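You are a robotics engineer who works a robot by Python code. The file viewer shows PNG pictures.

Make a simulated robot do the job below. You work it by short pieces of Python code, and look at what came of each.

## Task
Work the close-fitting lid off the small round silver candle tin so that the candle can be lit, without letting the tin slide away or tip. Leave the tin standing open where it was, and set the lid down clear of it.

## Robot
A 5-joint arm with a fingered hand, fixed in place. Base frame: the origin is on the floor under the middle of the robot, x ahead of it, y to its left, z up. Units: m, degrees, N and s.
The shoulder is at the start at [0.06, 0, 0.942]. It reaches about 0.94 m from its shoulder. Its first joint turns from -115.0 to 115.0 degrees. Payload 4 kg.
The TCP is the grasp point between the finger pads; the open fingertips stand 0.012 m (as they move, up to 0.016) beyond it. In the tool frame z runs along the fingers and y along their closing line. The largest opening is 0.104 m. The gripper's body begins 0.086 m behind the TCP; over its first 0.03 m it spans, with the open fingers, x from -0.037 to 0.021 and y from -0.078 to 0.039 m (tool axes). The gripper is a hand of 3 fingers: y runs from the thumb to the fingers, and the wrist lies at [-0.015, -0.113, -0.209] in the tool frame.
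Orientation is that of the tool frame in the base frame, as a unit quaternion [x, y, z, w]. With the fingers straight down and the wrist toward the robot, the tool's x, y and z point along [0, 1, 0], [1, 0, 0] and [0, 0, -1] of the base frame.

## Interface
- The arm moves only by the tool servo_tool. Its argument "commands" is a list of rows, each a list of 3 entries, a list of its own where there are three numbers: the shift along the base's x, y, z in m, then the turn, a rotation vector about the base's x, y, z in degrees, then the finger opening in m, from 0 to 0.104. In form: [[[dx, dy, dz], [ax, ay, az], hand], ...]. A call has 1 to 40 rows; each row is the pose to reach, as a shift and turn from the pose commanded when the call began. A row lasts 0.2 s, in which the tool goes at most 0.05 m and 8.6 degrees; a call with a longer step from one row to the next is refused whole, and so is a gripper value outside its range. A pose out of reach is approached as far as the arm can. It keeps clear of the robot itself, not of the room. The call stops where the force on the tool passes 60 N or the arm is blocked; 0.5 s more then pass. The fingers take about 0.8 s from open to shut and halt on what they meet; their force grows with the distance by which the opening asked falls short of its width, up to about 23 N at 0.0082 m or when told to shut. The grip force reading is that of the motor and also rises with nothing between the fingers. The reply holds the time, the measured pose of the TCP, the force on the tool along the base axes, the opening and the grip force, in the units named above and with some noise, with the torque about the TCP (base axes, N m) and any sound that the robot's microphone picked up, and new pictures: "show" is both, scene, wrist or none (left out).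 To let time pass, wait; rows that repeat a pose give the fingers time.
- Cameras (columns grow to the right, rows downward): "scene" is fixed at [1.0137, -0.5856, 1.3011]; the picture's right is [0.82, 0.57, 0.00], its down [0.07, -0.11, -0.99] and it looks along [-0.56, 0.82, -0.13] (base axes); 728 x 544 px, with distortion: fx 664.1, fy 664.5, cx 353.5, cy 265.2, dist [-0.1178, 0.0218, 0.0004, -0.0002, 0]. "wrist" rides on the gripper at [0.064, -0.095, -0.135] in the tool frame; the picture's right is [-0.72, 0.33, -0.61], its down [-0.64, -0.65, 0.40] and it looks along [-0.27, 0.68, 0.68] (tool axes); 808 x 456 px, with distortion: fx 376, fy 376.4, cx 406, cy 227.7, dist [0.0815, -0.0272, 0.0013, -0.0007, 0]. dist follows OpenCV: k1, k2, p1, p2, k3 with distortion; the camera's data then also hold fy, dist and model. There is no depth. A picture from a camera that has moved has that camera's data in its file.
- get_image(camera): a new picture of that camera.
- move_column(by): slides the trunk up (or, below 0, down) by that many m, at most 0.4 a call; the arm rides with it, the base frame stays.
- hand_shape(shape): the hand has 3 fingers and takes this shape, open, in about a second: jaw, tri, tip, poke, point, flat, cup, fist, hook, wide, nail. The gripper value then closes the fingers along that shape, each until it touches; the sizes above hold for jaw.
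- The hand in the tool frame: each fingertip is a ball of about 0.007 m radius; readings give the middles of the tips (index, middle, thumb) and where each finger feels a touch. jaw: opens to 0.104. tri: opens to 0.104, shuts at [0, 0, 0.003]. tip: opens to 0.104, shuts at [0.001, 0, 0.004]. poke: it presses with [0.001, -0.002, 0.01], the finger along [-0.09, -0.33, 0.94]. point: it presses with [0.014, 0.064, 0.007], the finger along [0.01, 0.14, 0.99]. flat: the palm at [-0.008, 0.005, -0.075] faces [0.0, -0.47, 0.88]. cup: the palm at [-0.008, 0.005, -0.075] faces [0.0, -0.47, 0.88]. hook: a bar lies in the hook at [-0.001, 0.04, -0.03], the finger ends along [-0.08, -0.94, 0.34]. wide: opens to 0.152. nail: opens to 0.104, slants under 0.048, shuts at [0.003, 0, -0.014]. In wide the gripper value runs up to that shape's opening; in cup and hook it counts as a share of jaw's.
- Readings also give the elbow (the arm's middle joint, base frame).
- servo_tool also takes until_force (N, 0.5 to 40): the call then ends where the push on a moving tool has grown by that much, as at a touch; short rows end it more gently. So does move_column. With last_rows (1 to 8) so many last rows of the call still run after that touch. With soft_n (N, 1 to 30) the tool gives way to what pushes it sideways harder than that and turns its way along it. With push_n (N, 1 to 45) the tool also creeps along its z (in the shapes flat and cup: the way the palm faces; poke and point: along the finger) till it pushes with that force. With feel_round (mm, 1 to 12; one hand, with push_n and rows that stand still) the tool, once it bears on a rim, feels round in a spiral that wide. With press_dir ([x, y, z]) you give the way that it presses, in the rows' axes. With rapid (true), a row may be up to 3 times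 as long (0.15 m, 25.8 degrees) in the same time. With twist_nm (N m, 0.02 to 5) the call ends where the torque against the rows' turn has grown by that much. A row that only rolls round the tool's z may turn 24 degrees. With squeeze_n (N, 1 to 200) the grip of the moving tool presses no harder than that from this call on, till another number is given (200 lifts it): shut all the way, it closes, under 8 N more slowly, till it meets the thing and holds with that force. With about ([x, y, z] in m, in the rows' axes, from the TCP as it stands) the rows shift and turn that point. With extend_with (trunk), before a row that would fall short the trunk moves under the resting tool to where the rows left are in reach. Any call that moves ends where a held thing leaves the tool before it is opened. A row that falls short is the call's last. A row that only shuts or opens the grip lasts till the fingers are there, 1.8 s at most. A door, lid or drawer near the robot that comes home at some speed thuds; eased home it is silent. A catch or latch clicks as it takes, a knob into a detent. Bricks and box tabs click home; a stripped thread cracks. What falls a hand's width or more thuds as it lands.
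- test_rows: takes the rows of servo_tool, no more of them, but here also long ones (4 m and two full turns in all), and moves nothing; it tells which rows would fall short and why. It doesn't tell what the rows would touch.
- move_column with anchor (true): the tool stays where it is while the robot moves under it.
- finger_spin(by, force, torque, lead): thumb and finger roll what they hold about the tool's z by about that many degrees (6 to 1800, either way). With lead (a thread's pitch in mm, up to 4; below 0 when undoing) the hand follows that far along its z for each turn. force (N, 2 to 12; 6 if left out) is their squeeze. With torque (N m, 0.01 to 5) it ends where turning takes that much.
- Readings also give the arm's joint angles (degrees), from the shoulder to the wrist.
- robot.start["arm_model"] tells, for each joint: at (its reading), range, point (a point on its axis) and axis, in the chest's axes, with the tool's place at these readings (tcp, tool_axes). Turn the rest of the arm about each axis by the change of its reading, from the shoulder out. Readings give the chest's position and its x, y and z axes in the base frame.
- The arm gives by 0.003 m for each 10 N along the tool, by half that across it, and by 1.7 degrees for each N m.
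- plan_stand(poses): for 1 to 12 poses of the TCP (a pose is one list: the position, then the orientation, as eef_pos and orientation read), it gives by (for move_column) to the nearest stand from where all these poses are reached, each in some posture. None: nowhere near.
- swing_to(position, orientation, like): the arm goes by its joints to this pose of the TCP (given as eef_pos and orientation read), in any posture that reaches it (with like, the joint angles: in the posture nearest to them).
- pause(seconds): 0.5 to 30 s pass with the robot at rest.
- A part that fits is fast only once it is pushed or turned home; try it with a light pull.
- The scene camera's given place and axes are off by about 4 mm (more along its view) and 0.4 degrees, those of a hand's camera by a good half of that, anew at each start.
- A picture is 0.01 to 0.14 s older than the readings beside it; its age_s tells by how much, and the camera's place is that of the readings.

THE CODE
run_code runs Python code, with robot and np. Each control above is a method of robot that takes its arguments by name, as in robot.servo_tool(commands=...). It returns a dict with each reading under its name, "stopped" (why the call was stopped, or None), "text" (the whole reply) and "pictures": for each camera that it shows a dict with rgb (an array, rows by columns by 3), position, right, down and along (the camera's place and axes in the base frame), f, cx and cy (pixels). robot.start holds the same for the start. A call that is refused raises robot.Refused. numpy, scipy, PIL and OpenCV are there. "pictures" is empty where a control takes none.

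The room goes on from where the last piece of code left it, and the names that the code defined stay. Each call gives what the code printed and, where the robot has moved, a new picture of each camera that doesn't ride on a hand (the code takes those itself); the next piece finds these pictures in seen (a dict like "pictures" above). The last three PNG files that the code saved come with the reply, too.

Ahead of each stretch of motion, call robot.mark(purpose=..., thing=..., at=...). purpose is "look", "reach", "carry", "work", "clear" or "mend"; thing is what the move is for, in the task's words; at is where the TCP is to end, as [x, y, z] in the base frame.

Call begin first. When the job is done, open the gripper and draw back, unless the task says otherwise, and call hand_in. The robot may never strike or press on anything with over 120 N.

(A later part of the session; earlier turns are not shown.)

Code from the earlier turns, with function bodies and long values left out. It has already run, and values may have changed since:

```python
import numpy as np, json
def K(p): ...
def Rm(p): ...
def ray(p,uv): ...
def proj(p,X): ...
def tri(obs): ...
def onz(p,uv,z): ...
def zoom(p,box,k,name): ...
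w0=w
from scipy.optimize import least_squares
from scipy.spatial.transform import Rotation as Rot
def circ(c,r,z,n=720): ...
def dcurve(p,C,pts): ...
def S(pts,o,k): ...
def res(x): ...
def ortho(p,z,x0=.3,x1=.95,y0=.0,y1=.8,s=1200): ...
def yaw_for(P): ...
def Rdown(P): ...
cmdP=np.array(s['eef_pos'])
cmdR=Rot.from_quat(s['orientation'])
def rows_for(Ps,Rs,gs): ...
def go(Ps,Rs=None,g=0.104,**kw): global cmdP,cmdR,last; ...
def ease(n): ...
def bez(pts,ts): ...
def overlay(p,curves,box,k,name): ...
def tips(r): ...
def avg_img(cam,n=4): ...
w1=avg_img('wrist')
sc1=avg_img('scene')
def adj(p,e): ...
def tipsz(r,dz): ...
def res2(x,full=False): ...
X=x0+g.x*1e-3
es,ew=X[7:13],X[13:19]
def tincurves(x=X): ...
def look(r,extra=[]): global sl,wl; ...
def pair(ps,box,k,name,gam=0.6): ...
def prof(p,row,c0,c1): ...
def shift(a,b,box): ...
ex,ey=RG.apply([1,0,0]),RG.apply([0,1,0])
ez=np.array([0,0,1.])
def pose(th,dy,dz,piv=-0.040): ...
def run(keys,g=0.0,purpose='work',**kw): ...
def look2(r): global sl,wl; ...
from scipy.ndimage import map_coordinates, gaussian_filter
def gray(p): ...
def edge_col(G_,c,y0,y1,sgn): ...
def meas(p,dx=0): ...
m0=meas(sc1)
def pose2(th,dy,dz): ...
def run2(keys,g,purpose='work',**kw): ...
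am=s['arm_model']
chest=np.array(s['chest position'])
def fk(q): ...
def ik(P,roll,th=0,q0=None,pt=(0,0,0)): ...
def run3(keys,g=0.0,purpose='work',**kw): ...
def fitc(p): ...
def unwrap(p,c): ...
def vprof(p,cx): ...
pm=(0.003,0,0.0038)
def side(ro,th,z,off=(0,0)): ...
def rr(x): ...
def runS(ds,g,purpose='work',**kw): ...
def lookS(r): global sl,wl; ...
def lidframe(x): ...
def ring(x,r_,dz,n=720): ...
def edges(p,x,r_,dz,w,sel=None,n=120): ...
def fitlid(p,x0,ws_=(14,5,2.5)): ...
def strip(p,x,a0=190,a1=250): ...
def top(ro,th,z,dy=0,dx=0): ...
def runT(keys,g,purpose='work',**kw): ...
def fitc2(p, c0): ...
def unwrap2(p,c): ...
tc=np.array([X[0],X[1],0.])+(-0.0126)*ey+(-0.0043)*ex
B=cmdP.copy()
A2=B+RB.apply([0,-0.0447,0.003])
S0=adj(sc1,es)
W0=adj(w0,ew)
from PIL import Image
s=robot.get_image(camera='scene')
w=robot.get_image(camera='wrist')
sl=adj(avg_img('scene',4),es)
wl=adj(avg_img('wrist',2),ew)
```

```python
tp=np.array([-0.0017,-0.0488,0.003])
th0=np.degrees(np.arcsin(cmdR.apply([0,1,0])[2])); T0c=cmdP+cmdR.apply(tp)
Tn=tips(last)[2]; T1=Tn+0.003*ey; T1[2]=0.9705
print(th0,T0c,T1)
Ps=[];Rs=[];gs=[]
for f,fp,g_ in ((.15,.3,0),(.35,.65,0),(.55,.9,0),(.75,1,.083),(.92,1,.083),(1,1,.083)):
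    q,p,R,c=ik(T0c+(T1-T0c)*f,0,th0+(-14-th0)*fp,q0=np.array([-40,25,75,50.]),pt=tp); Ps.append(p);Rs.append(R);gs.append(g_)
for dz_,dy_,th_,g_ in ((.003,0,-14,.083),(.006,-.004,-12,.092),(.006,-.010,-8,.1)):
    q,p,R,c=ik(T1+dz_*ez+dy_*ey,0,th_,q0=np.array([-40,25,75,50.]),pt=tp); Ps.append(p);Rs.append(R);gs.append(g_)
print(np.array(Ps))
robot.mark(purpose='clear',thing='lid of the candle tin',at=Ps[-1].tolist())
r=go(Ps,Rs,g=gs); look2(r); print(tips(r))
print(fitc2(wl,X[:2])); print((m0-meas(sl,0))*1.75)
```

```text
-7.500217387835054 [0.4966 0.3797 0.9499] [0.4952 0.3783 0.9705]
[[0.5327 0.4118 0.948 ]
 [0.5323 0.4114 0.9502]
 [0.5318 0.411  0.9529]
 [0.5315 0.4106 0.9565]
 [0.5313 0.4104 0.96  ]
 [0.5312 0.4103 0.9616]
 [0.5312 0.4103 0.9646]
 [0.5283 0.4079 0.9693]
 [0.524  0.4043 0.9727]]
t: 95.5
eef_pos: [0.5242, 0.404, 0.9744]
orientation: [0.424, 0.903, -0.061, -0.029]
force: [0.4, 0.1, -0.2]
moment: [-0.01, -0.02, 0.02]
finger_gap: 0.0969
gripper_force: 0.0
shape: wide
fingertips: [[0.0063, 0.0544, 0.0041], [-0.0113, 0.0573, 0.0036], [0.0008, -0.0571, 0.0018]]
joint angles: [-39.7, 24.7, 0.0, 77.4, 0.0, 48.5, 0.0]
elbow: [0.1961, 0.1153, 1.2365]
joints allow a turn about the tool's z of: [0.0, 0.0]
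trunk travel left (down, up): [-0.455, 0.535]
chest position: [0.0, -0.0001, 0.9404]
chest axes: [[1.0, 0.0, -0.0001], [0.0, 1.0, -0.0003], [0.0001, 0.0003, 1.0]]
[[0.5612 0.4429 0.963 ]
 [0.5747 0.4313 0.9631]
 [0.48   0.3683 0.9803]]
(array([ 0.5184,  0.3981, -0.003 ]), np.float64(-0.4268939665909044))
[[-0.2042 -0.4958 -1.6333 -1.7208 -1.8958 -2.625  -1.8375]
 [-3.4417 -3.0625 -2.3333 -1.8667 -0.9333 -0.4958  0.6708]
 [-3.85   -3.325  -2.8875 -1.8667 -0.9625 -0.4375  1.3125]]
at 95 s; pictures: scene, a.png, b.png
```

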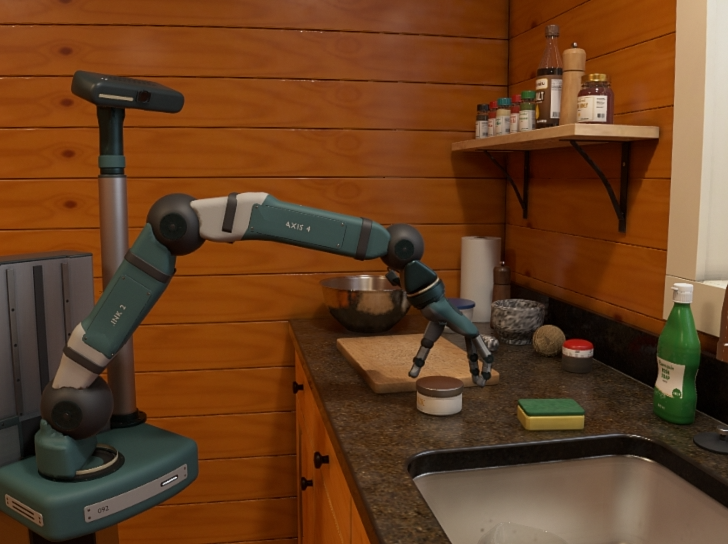

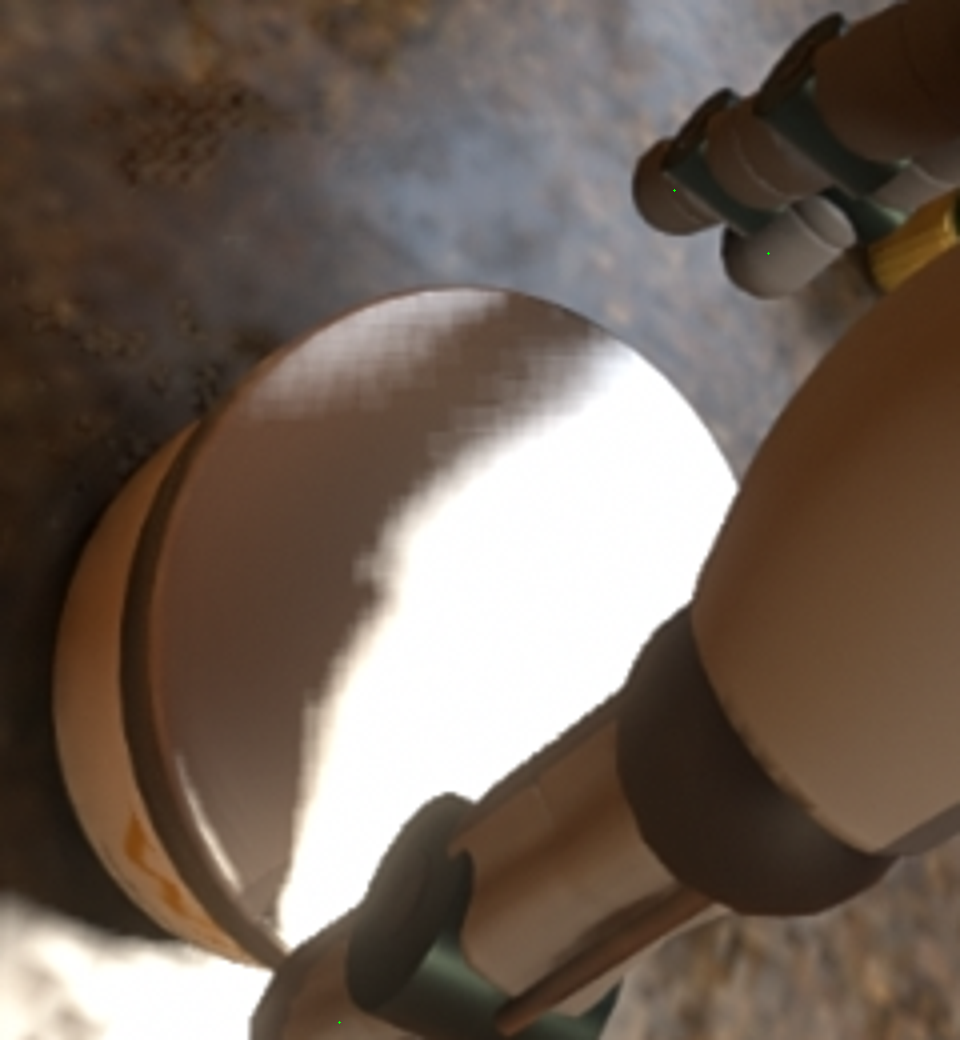

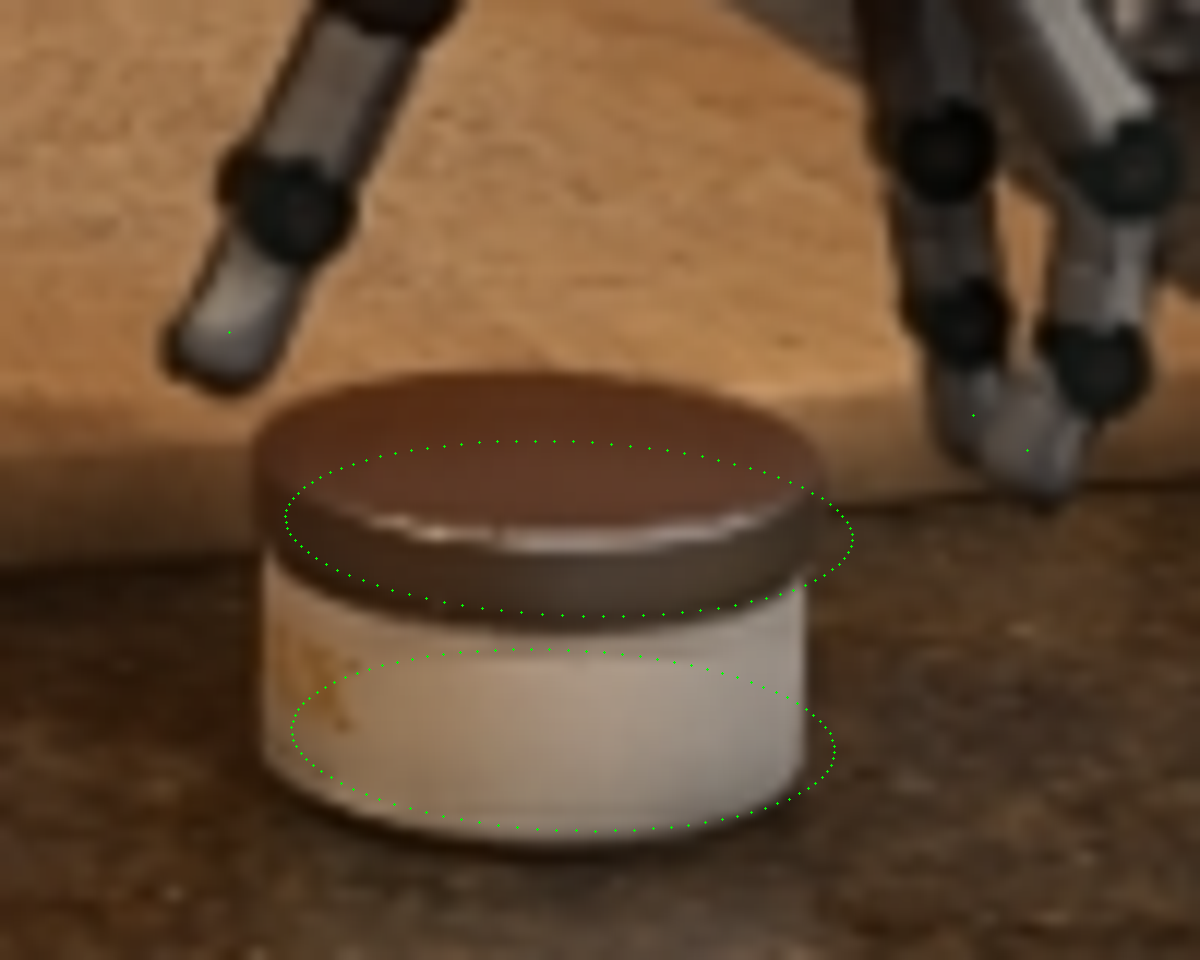

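```python
def fitboth(c0,pics,rad=8):
    Gs=[gaussian_filter(np.log(p['rgb'].astype(float).mean(2)+8),0.7) for p in pics]
    def sc(c):
        t=0
        for p,G_,spec in zip(pics,Gs,(((.0403,.9512,1,(-45,25)),(.0388,.9205,-1,(-45,25)),(.0400,.9625,-1,(-175,-110))),)):
            cam=p['position']; a0=np.arctan2(cam[1]-c0[1],cam[0]-c0[0])
            for R,z,sg_,rng in spec:
                a=a0+np.radians(np.arange(*rng,2))
                f_=lambda rr: map_coordinates(G_,proj(p,np.c_[c[0]+rr*np.cos(a),c[1]+rr*np.sin(a),np.full(len(a),z)])[:,::-1].T,order=1)
                t+=sg_*np.mean(f_(R+.0004)-f_(R-.0004))
        return -t
    return min(((sc((c0[0]+i*.0005,c0[1]+j*.0005)),c0[0]+i*.0005,c0[1]+j*.0005) for i in range(-rad,rad+1) for j in range(-rad,rad+1)))
print(fitboth((.5156,.3969),[wl],10))
for cx,cy in [(.5156,.3969)]:
    x=X.copy();x[:2]=cx,cy
    overlay(wl,tincurves(x),(245,176,485,436),4,'a.png');overlay(sl,tincurves(x),(395,345,495,425),12,'b.png')
def ik5(P,psi,th,pt,q0=None):
    def e(q):
        p,R=fk(q); return np.r_[(p+R.apply(pt)-P)*1000,np.degrees(np.arcsin(R.apply([0,1,0])[2]))-th,np.degrees(np.arccos(-R.apply([0,0,1])[2]))-psi]
    o=least_squares(e,np.array([-38.5,20,127,-40,84.]) if q0 is None else q0); return o.x,*fk(o.x),o.cost
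for psi in (80,76,68,60):
    q,p,R,c=ik5(np.array([.5156,.3969,.945]),psi,-3.3,(0.003,0,-0.004))
    z=R.apply([0,0,1]); print(psi,q,p,c,'az',np.degrees(np.arctan2(z[1],z[0])))
    box=np.array([[x_,y_,z_] for x_ in (-.037,) for y_ in (-.078,.039) for z_ in (-.086,-.116)]); print((p+R.apply(box))[:,2]-.919, (p+R.apply([-.028,.03,-.07]))[2]-.919,(p+R.apply([-.011,.044,.004]))[2]-.926)
```

```text
(np.float64(-1.1526328558565218), 0.5160999999999999, 0.3954)
80 [-37.8141  19.7468 127.8562 -47.6126  86.5904] [0.5163 0.4003 0.9414] 9.982344502279836e-27 az 75.40254958274068
[ 0.0054  0.0106 -0.0013  0.0039] 0.005257016591316388 0.0013142621484822925
76 [-37.7511  17.9463 127.2094 -41.9759  84.1254] [0.5162 0.4    0.9411] 1.9858110056582465e-20 az 75.84526625439896
[0.0116 0.0188 0.0048 0.0121] 0.01021373685998428 0.000971593966119344
68 [-37.6399  15.0461 125.1193 -30.6555  79.022 ] [0.516  0.3995 0.9407] 5.0981122076039414e-26 az 77.22247524970355
[0.0242 0.0354 0.0175 0.0287] 0.020309863042992427 0.0005147972151166025
60 [-37.5507  13.1741 122.0522 -19.4979  73.5602] [0.5158 0.3989 0.9404] 8.393190716814576e-24 az 79.34903961508277
[0.0369 0.0519 0.0302 0.0452] 0.030485663976772437 0.00036964045887200037
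at 95 s; pictures: a.png, b.png
```

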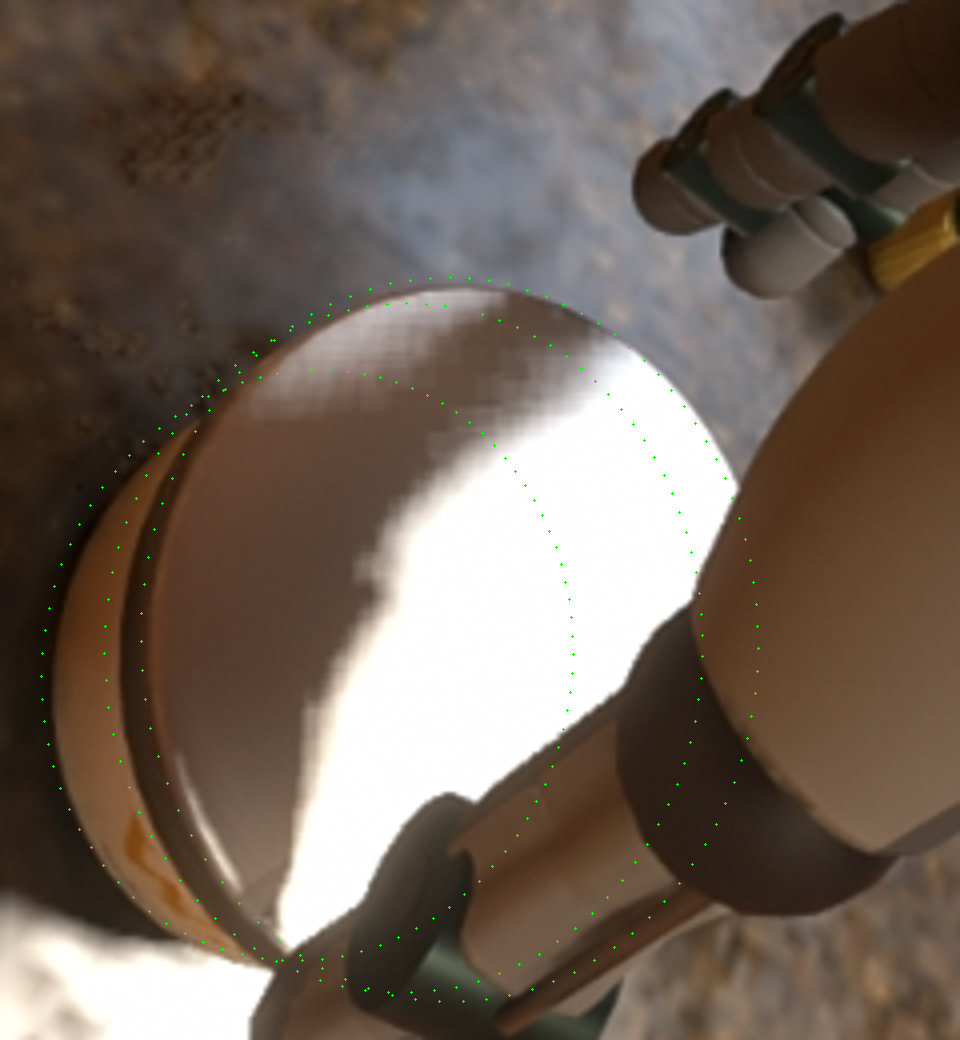

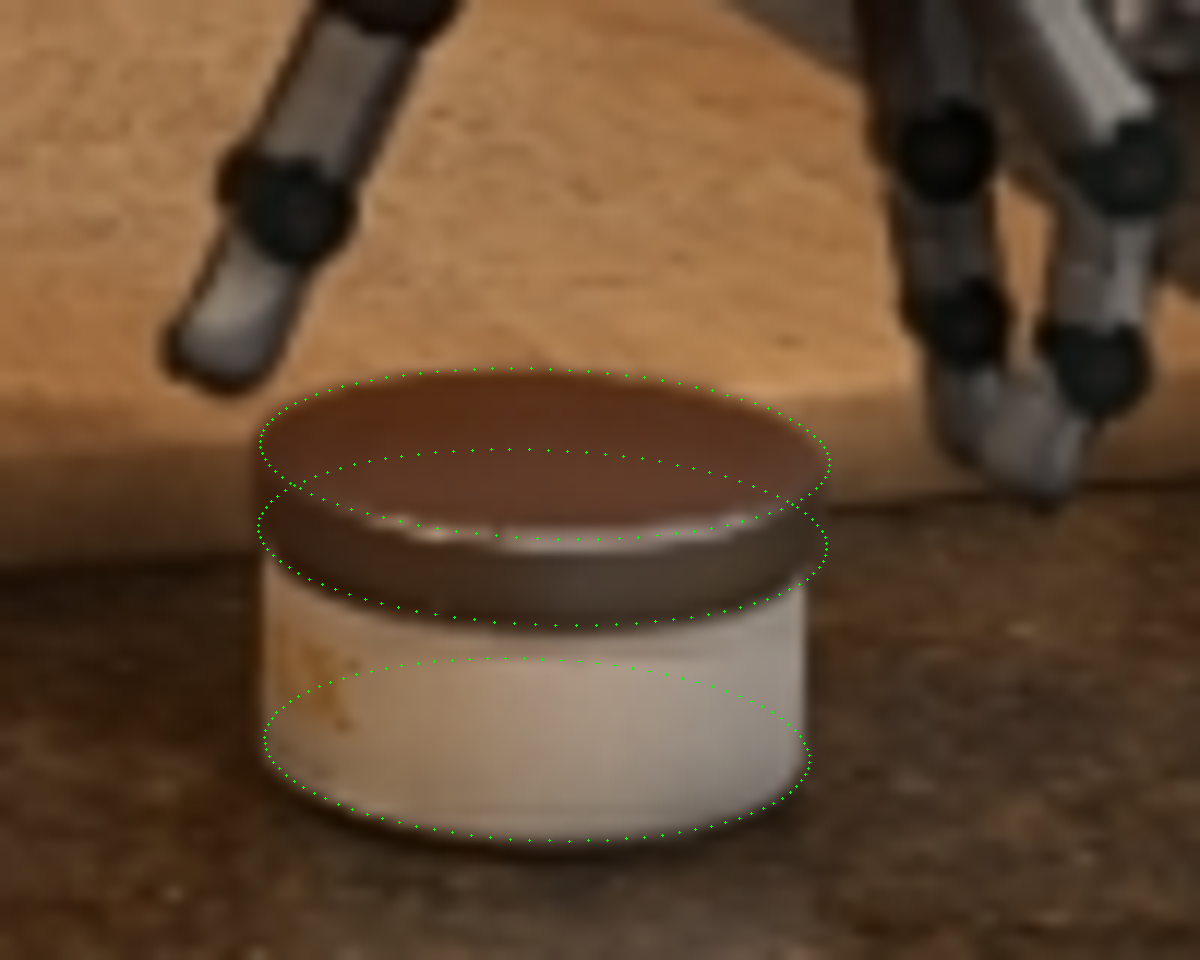

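```python
tc=np.array([.516,.395,0]); pv=(0.003,0,-0.004)
P0=cmdP+cmdR.apply(pv); Ps=[];Rs=[]; q=np.array([-39.7,24.7,77.4,48.5,0])
n=17
for s in ease(n):
    ro=84.1*s; a=min(1,s/0.3); a=a*a*(3-2*a)
    P=np.r_[P0[:2]+(tc[:2]-P0[:2])*a, P0[2]+(0.9462-P0[2])*(0.35*s+0.65*s**3)]
    q,p,R,c=ik(P,ro,-8+(8-3.3)*min(1,s*1.6),q0=q[:4],pt=pv); Ps.append(p);Rs.append(R)
    print(round(ro,1),q.round(1),p,round(c,6),(p+R.apply([-.011,.057,.004]))[2].round(4))
rows=rows_for(Ps,Rs,[.1]*n)
print(max(np.degrees((b*a.inv()).magnitude()) for a,b in zip([cmdR]+Rs[:-1],Rs)))
print(robot.test_rows(commands=rows)['text'])
```

```text
0.8 [-39.6  24.9  77.4  48.6   0.8] [0.524  0.4043 0.9726] 0.0 0.9607
3.2 [-39.4  24.5  78.2  48.    3.2] [0.5235 0.4038 0.9722] 0.0 0.9603
6.9 [-39.2  23.6  79.7  46.9   6.9] [0.5224 0.4022 0.9716] 0.0 0.9597
11.8 [-38.8  22.3  82.2  45.   11.8] [0.5204 0.3991 0.9708] 0.0 0.9588
17.5 [-38.4  20.5  85.4  42.4  17.5] [0.518  0.3953 0.9698] 0.0 0.9578
24.0 [-38.   18.7  88.9  39.   24. ] [0.5163 0.393  0.9686] 0.0 0.9564
31.0 [-37.8  17.1  92.5  34.8  31. ] [0.516  0.3933 0.967 ] 0.0 0.9547
38.3 [-37.6  15.3  96.8  29.3  38.3] [0.5158 0.3937 0.9651] 0.0 0.9526
45.8 [-37.4  13.5 101.7  22.3  45.8] [0.5157 0.3943 0.9627] 0.0 0.95
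53.1 [-37.3  12.  107.1  13.8  53.1] [0.5157 0.3949 0.96  ] 0.0 0.947
60.1 [-37.3  11.1 112.    5.   60.1] [0.5158 0.3956 0.9569] 0.0 0.9432
66.6 [-37.3  10.9 116.8  -5.   66.6] [0.5159 0.3962 0.9536] 0.0 0.9392
72.3 [-37.4  11.7 120.9 -15.6  72.3] [0.5161 0.3968 0.9502] 0.0 0.9355
77.2 [-37.4  13.4 124.1 -25.7  77.2] [0.5163 0.3974 0.9472] 0.0 0.9323
80.9 [-37.5  15.4 126.  -34.1  80.9] [0.5165 0.3978 0.9447] 0.0 0.9297
83.3 [-37.6  17.  127.1 -39.8  83.3] [0.5166 0.398  0.9429] 0.0 0.928
84.1 [-37.6  17.6 127.4 -41.8  84.1] [0.5166 0.3981 0.9423] 0.0 0.9274
8.746520537445937
every row is in reach
fingertips at the last pose, as now bent (base frame): [[0.57, 0.389, 0.945], [0.571, 0.385, 0.928], [0.462, 0.416, 0.946]]
at 95 s; pictures: scene
```

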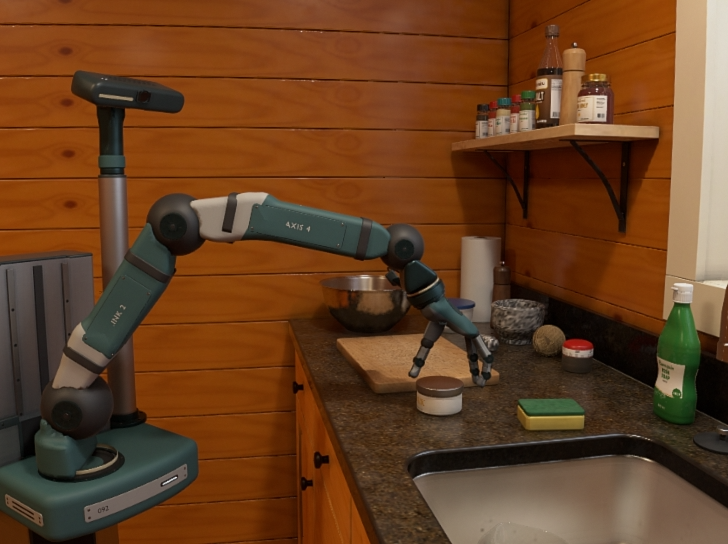

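```python
Ps=[];Rs=[]; q=np.array([-39.7,24.7,77.4,48.5,0]); n=18
for s in ease(n):
    ro=84.1*s; a=min(1,s/0.3); a=a*a*(3-2*a)
    P=np.r_[P0[:2]+(tc[:2]-P0[:2])*a, P0[2]+(0.9475-P0[2])*(0.35*s+0.65*s**3)]
    q,p,R,c=ik(P,ro,-8+(8-3.3)*min(1,s*1.6),q0=q[:4],pt=pv); Ps.append(p);Rs.append(R)
robot.mark(purpose='reach',thing='candle tin',at=Ps[-1].tolist())
r=go(Ps,Rs,g=list(np.r_[np.full(15,.1),.098,.095,.092])); print(tips(r))
xt=np.array([.516,.395,.9637]); lookS(r); print(fitboth((.516,.395),[wl],10))
```

```text
t: 99.6
eef_pos: [0.5183, 0.3971, 0.9442]
orientation: [0.636, 0.465, 0.475, -0.392]
force: [0.8, 0.0, 0.3]
moment: [-0.02, -0.02, -0.01]
finger_gap: 0.0935
gripper_force: 0.1
shape: wide
fingertips: [[0.0058, 0.0532, 0.005], [-0.0113, 0.0529, 0.0039], [-0.0001, -0.0535, 0.0025]]
joint angles: [-37.5, 17.4, 0.0, 127.2, 0.0, -41.5, 84.2]
elbow: [0.1666, 0.0847, 1.2507]
joints allow a turn about the tool's z of: [0.0, 0.0]
trunk travel left (down, up): [-0.455, 0.535]
chest position: [-0.0001, -0.0002, 0.9404]
chest axes: [[1.0, 0.0, 0.0], [0.0, 1.0, -0.0001], [0.0, 0.0001, 1.0]]
[[0.5715 0.3892 0.9456]
 [0.5689 0.3845 0.9293]
 [0.4673 0.4134 0.9465]]
(np.float64(-0.32137140982440127), 0.515, 0.3905)
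at 100 s; pictures: scene, a.png, b.png
```

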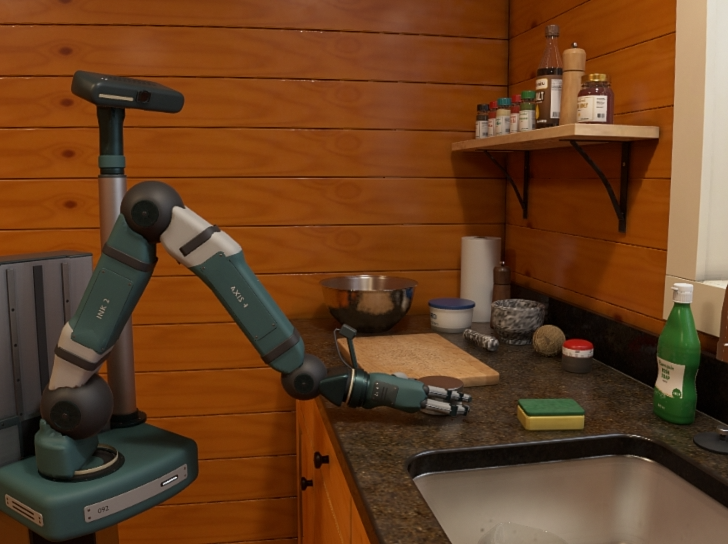

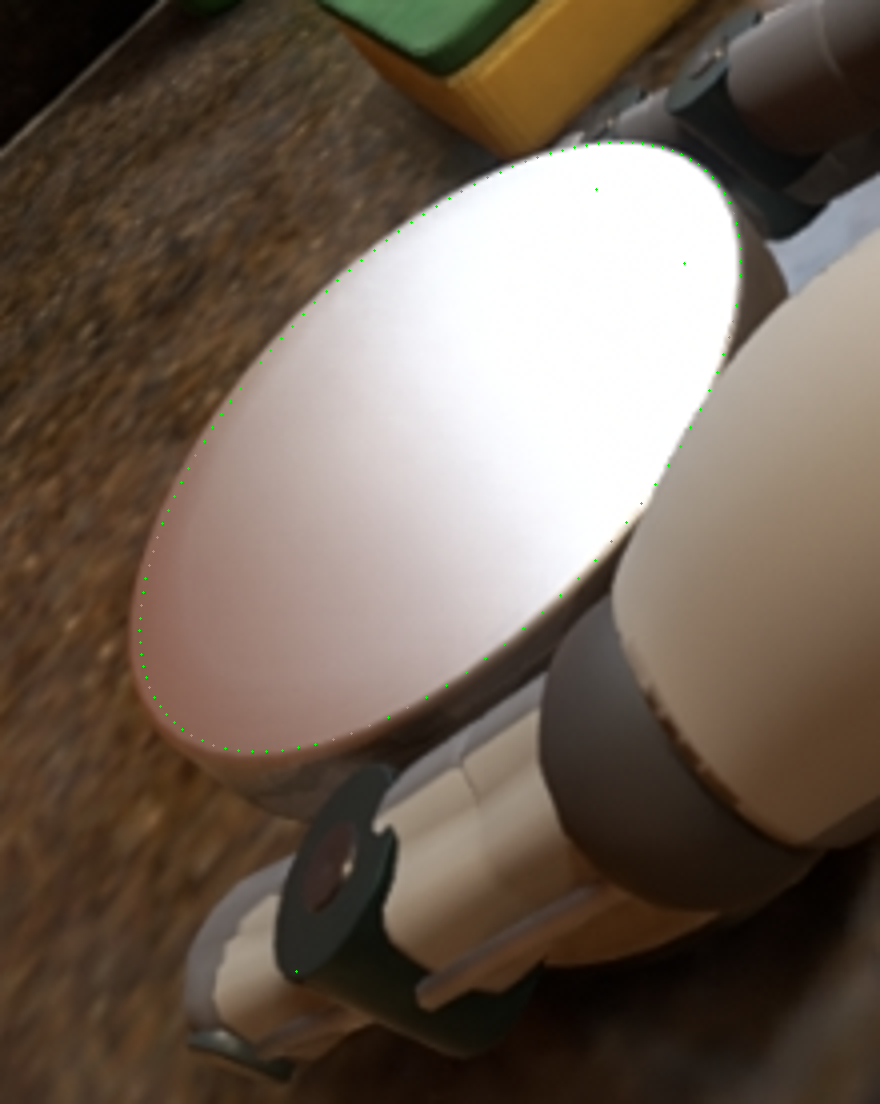

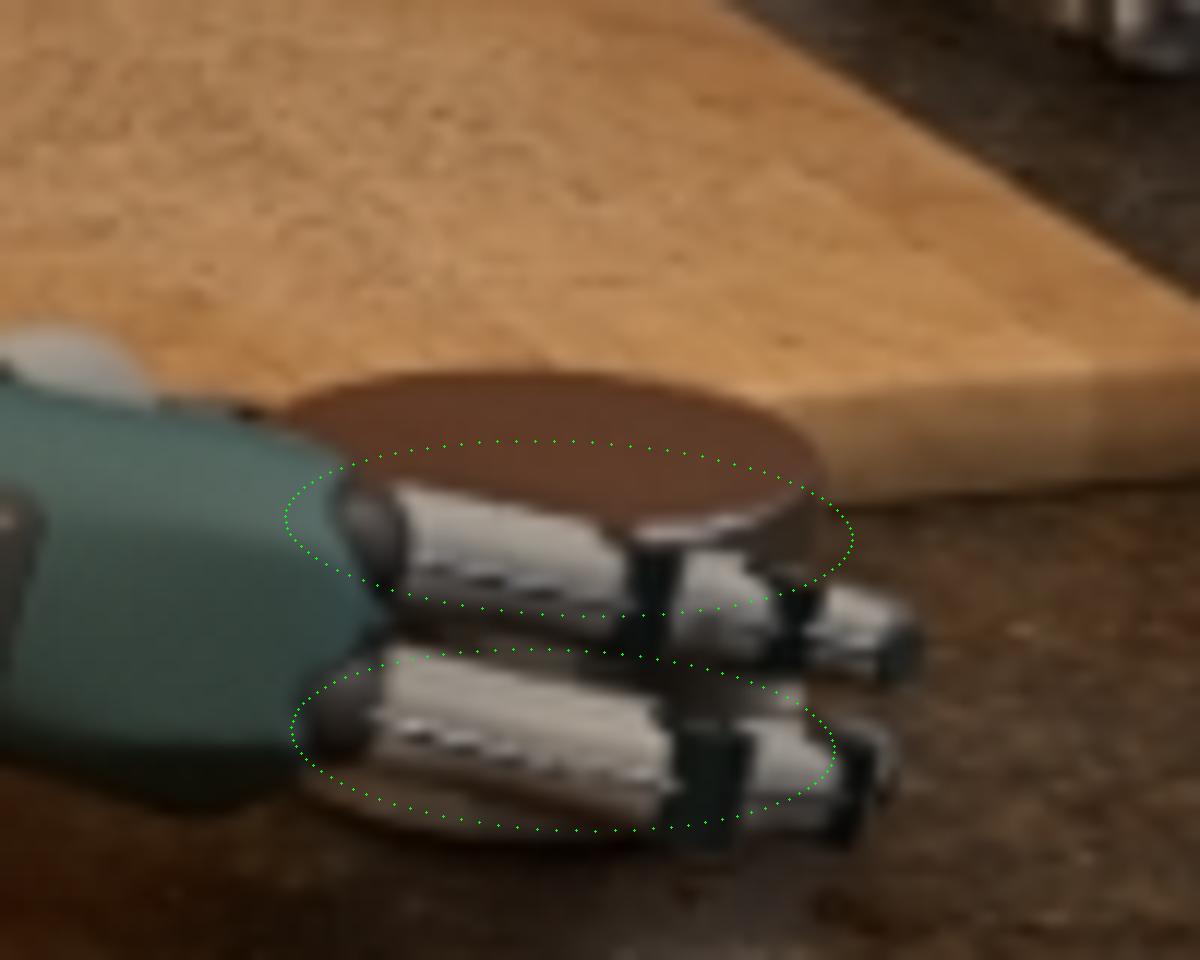

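```python
qS=np.array([-37.6,17.6,127.4,-41.8,84.1])
def poseV(psi,dz=0,df=0,th=-2.6,dl=0):
    f=np.array([np.cos(np.radians(76)),np.sin(np.radians(76)),0]); l=np.array([-f[1],f[0],0])
    return ik5(np.array([.5155,.3955,.9462])+dz*ez+df*f+dl*l,psi,th,pv,qS)[1:3]
def report(r):
    F=np.array(r.get('mean force',r['force']));M=np.array(r['moment']);R=Rot.from_quat(r['orientation'])
    z=R.apply([0,0,1]);f=np.r_[z[:2],0];f/=np.linalg.norm(f);l=np.array([-f[1],f[0],0])
    print('psi %.1f th %.1f  F(f,l,z) %.2f %.2f %.2f  M(f,l,z) %.3f %.3f %.3f'%(np.degrees(np.arccos(-z[2])),np.degrees(np.arcsin(R.apply([0,1,0])[2])),F@f,F@l,F[2],M@f,M@l,M[2]))
    print('tips',tips(r).round(4).tolist())
    T=[t for t in r.get('touch',[]) if t is not None and len(t)==3]
    if T: print('touch',(np.array(r['eef_pos'])+R.apply(T)).round(4).tolist())
def runV(keys,g,purpose='work',thing='lid of the candle tin',**kw):
    pr=[poseV(*k) for k in keys]
    robot.mark(purpose=purpose,thing=thing,at=pr[-1][0].tolist())
    r=go([a for a,b in pr],[b for a,b in pr],g=g,**kw); report(r); return r
def lookV(r,box=(265,180,485,456)):
    global wl,sl
    wl=adj(avg_img('wrist',3),ew);sl=adj(avg_img('scene',4),es)
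    overlay(wl,[circ(xt,.04,xt[2],120),tips(r)],box,4,'a.png');overlay(sl,[circ(xt,.04,xt[2]-.002,90)],(395,345,495,425),12,'b.png')
r=runV([(76,0,0)]*5,g=[.084,.076,0,0,0],purpose='reach',thing='candle tin'); lookV(r)
```

```text
t: 102.1
eef_pos: [0.5173, 0.3986, 0.944]
orientation: [0.634, 0.467, 0.478, -0.39]
force: [0.2, 0.6, 0.1]
mean force: [0.04, -0.01, 0.1]
moment: [0.01, -0.03, -0.03]
finger_gap: 0.0744
gripper_force: 23.0
shape: wide
fingertips: [[0.0059, 0.0399, 0.0041], [-0.0113, 0.0423, 0.0044], [0.0, -0.0422, 0.0038]]
touch: [[0.0074, 0.0375, 0.0026], [-0.011, 0.0367, 0.0028], [-0.0005, -0.038, 0.0]]
joint angles: [-37.6, 17.6, 0.0, 127.4, 0.0, -42.4, 83.7]
elbow: [0.1732, 0.082, 1.2545]
joints allow a turn about the tool's z of: [0.0, 0.0]
trunk travel left (down, up): [-0.455, 0.535]
chest position: [-0.0001, -0.0001, 0.9404]
chest axes: [[1.0, 0.0, 0.0], [0.0, 1.0, -0.0002], [0.0, 0.0002, 1.0]]
psi 76.2 th -2.8  F(f,l,z) 0.00 -0.04 0.10  M(f,l,z) -0.027 -0.017 -0.030
tips [[0.5574, 0.3934, 0.9468], [0.5579, 0.3893, 0.93], [0.4775, 0.4131, 0.9451]]
touch [[0.5549, 0.3929, 0.9488], [0.5522, 0.3893, 0.9309], [0.4806, 0.4084, 0.9453]]
at 102 s; pictures: scene, a.png, b.png
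```

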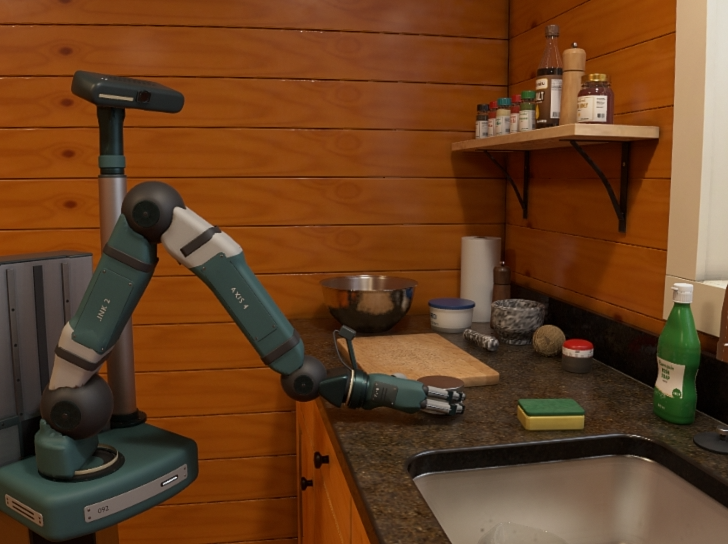

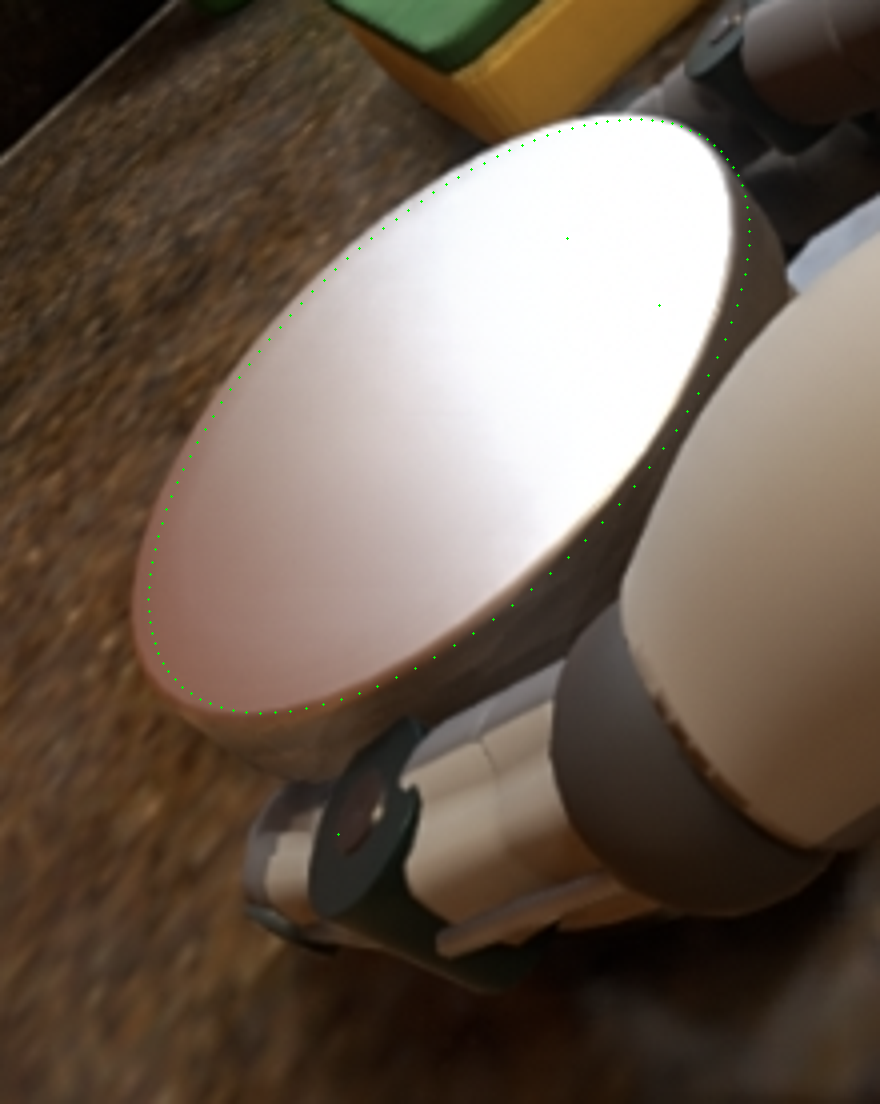

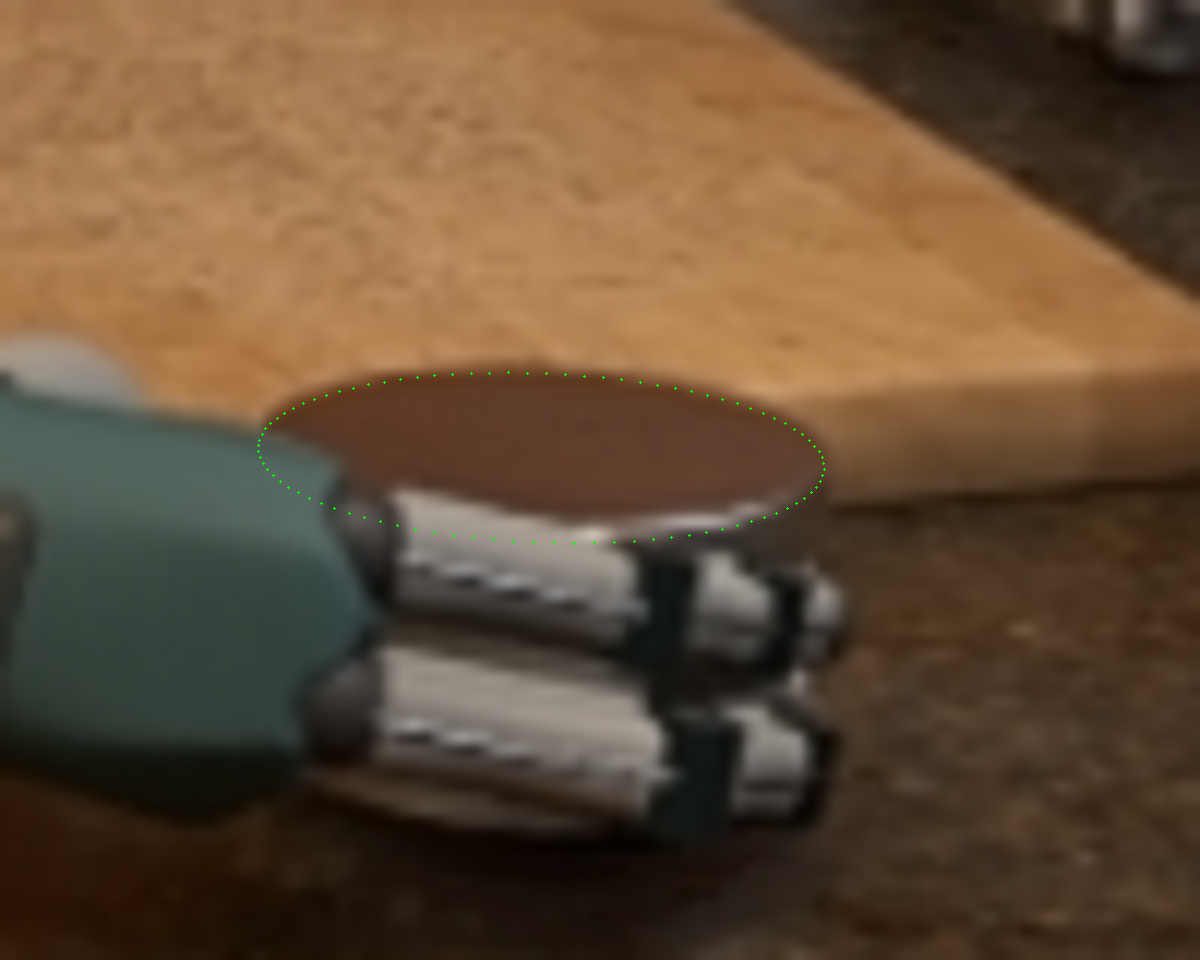

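```python
keys=[(76-12*s,-.0025*s,-.001*s) for s in np.arange(1,8)/7]; keys+=[keys[-1]]*2
r=runV(keys,g=0); lookV(r)
```

```text
t: 104.0
eef_pos: [0.5151, 0.3979, 0.9424]
orientation: [0.671, 0.517, 0.406, -0.343]
force: [0.5, 0.5, 3.5]
mean force: [0.68, 0.13, 3.71]
moment: [0.13, -0.13, -0.02]
finger_gap: 0.0724
gripper_force: 23.1
shape: wide
fingertips: [[0.0072, 0.0398, 0.0041], [-0.0101, 0.0423, 0.0041], [0.0009, -0.0422, 0.0047]]
touch: [[0.0059, 0.0362, 0.0042], [-0.0102, 0.0374, 0.0031], [0.0017, -0.0374, -0.0002]]
joint angles: [-37.5, 13.9, 0.0, 124.2, 0.0, -26.3, 75.8]
elbow: [0.1522, 0.07, 1.2625]
joints allow a turn about the tool's z of: [0.0, 0.0]
trunk travel left (down, up): [-0.455, 0.535]
chest position: [-0.0002, -0.0003, 0.9404]
chest axes: [[1.0, 0.0, 0.0002], [0.0, 1.0, 0.0], [-0.0002, 0.0, 1.0]]
heard: pop
psi 64.2 th -2.3  F(f,l,z) 0.27 -0.64 3.71  M(f,l,z) -0.100 -0.155 -0.020
tips [[0.5556, 0.3953, 0.9455], [0.5556, 0.3876, 0.9298], [0.4751, 0.4121, 0.9429]]
touch [[0.5519, 0.3957, 0.9444], [0.5507, 0.3878, 0.9304], [0.4789, 0.407, 0.9455]]
at 104 s; pictures: scene, a.png, b.png
```

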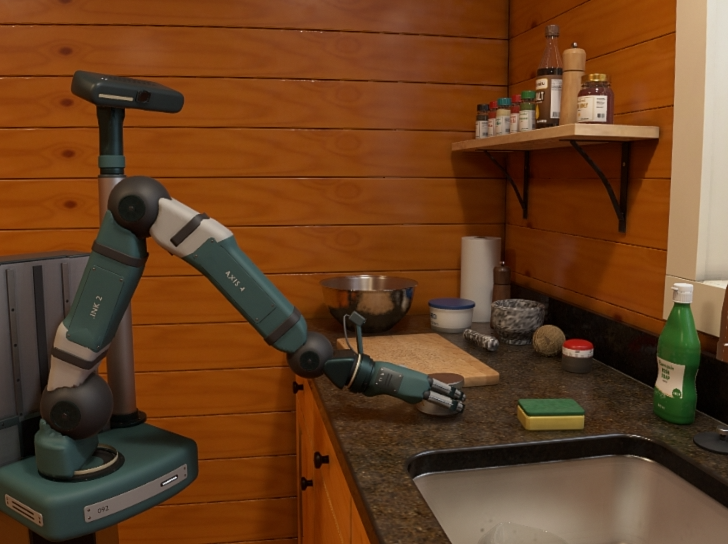

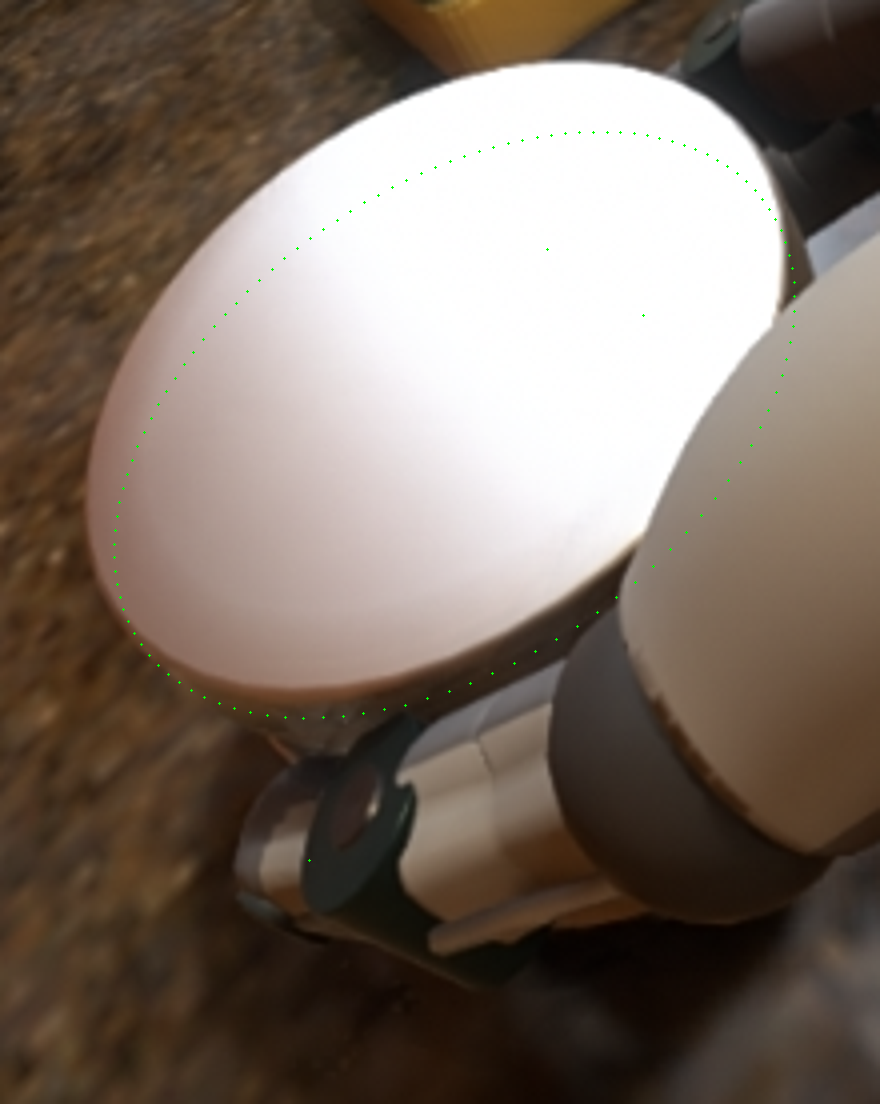

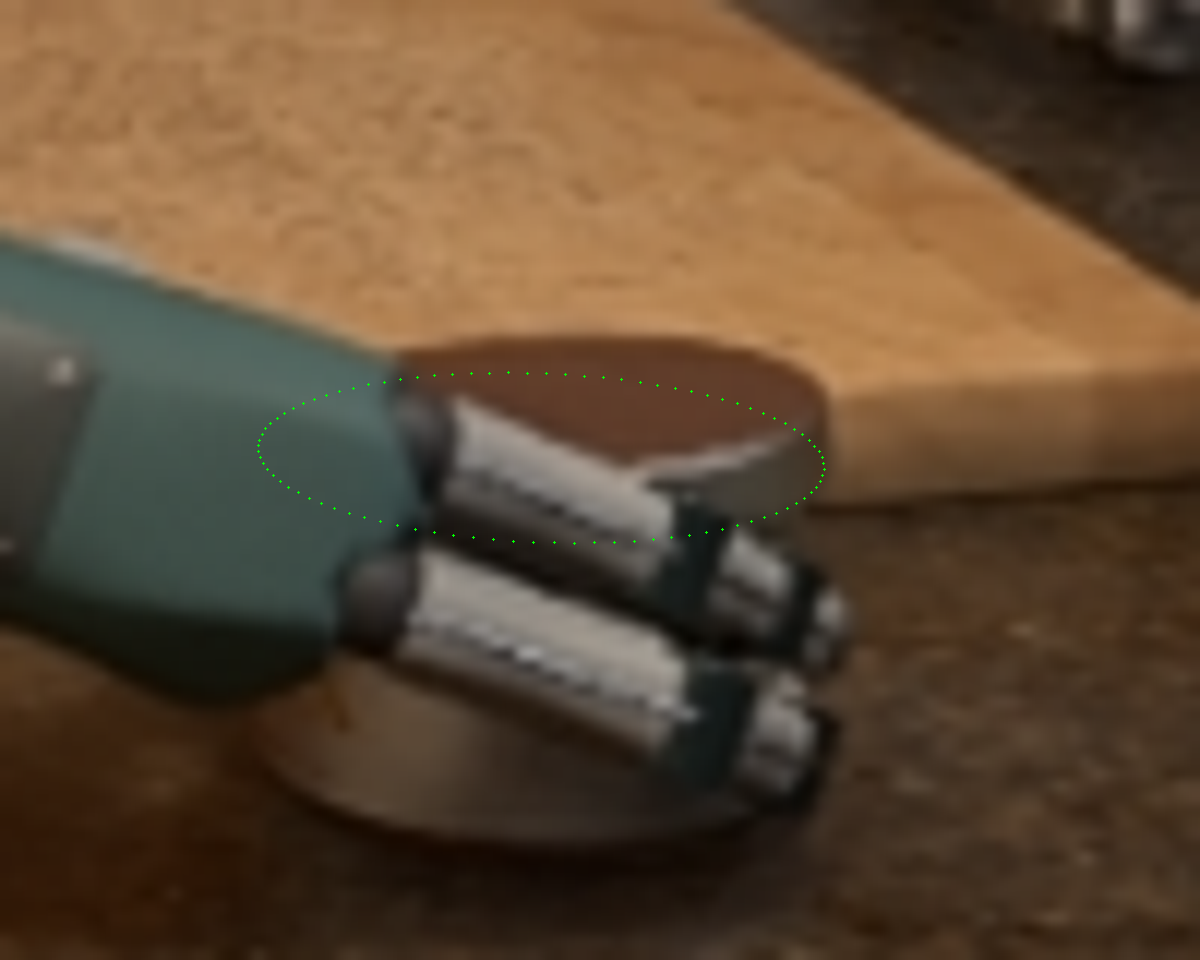

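```python
zoom(wl,(245,166,505,456),4,'a.png'); zoom(sl,(395,345,495,425),12,'b.png')
```

```text
at 104 s; pictures: a.png, b.png
```

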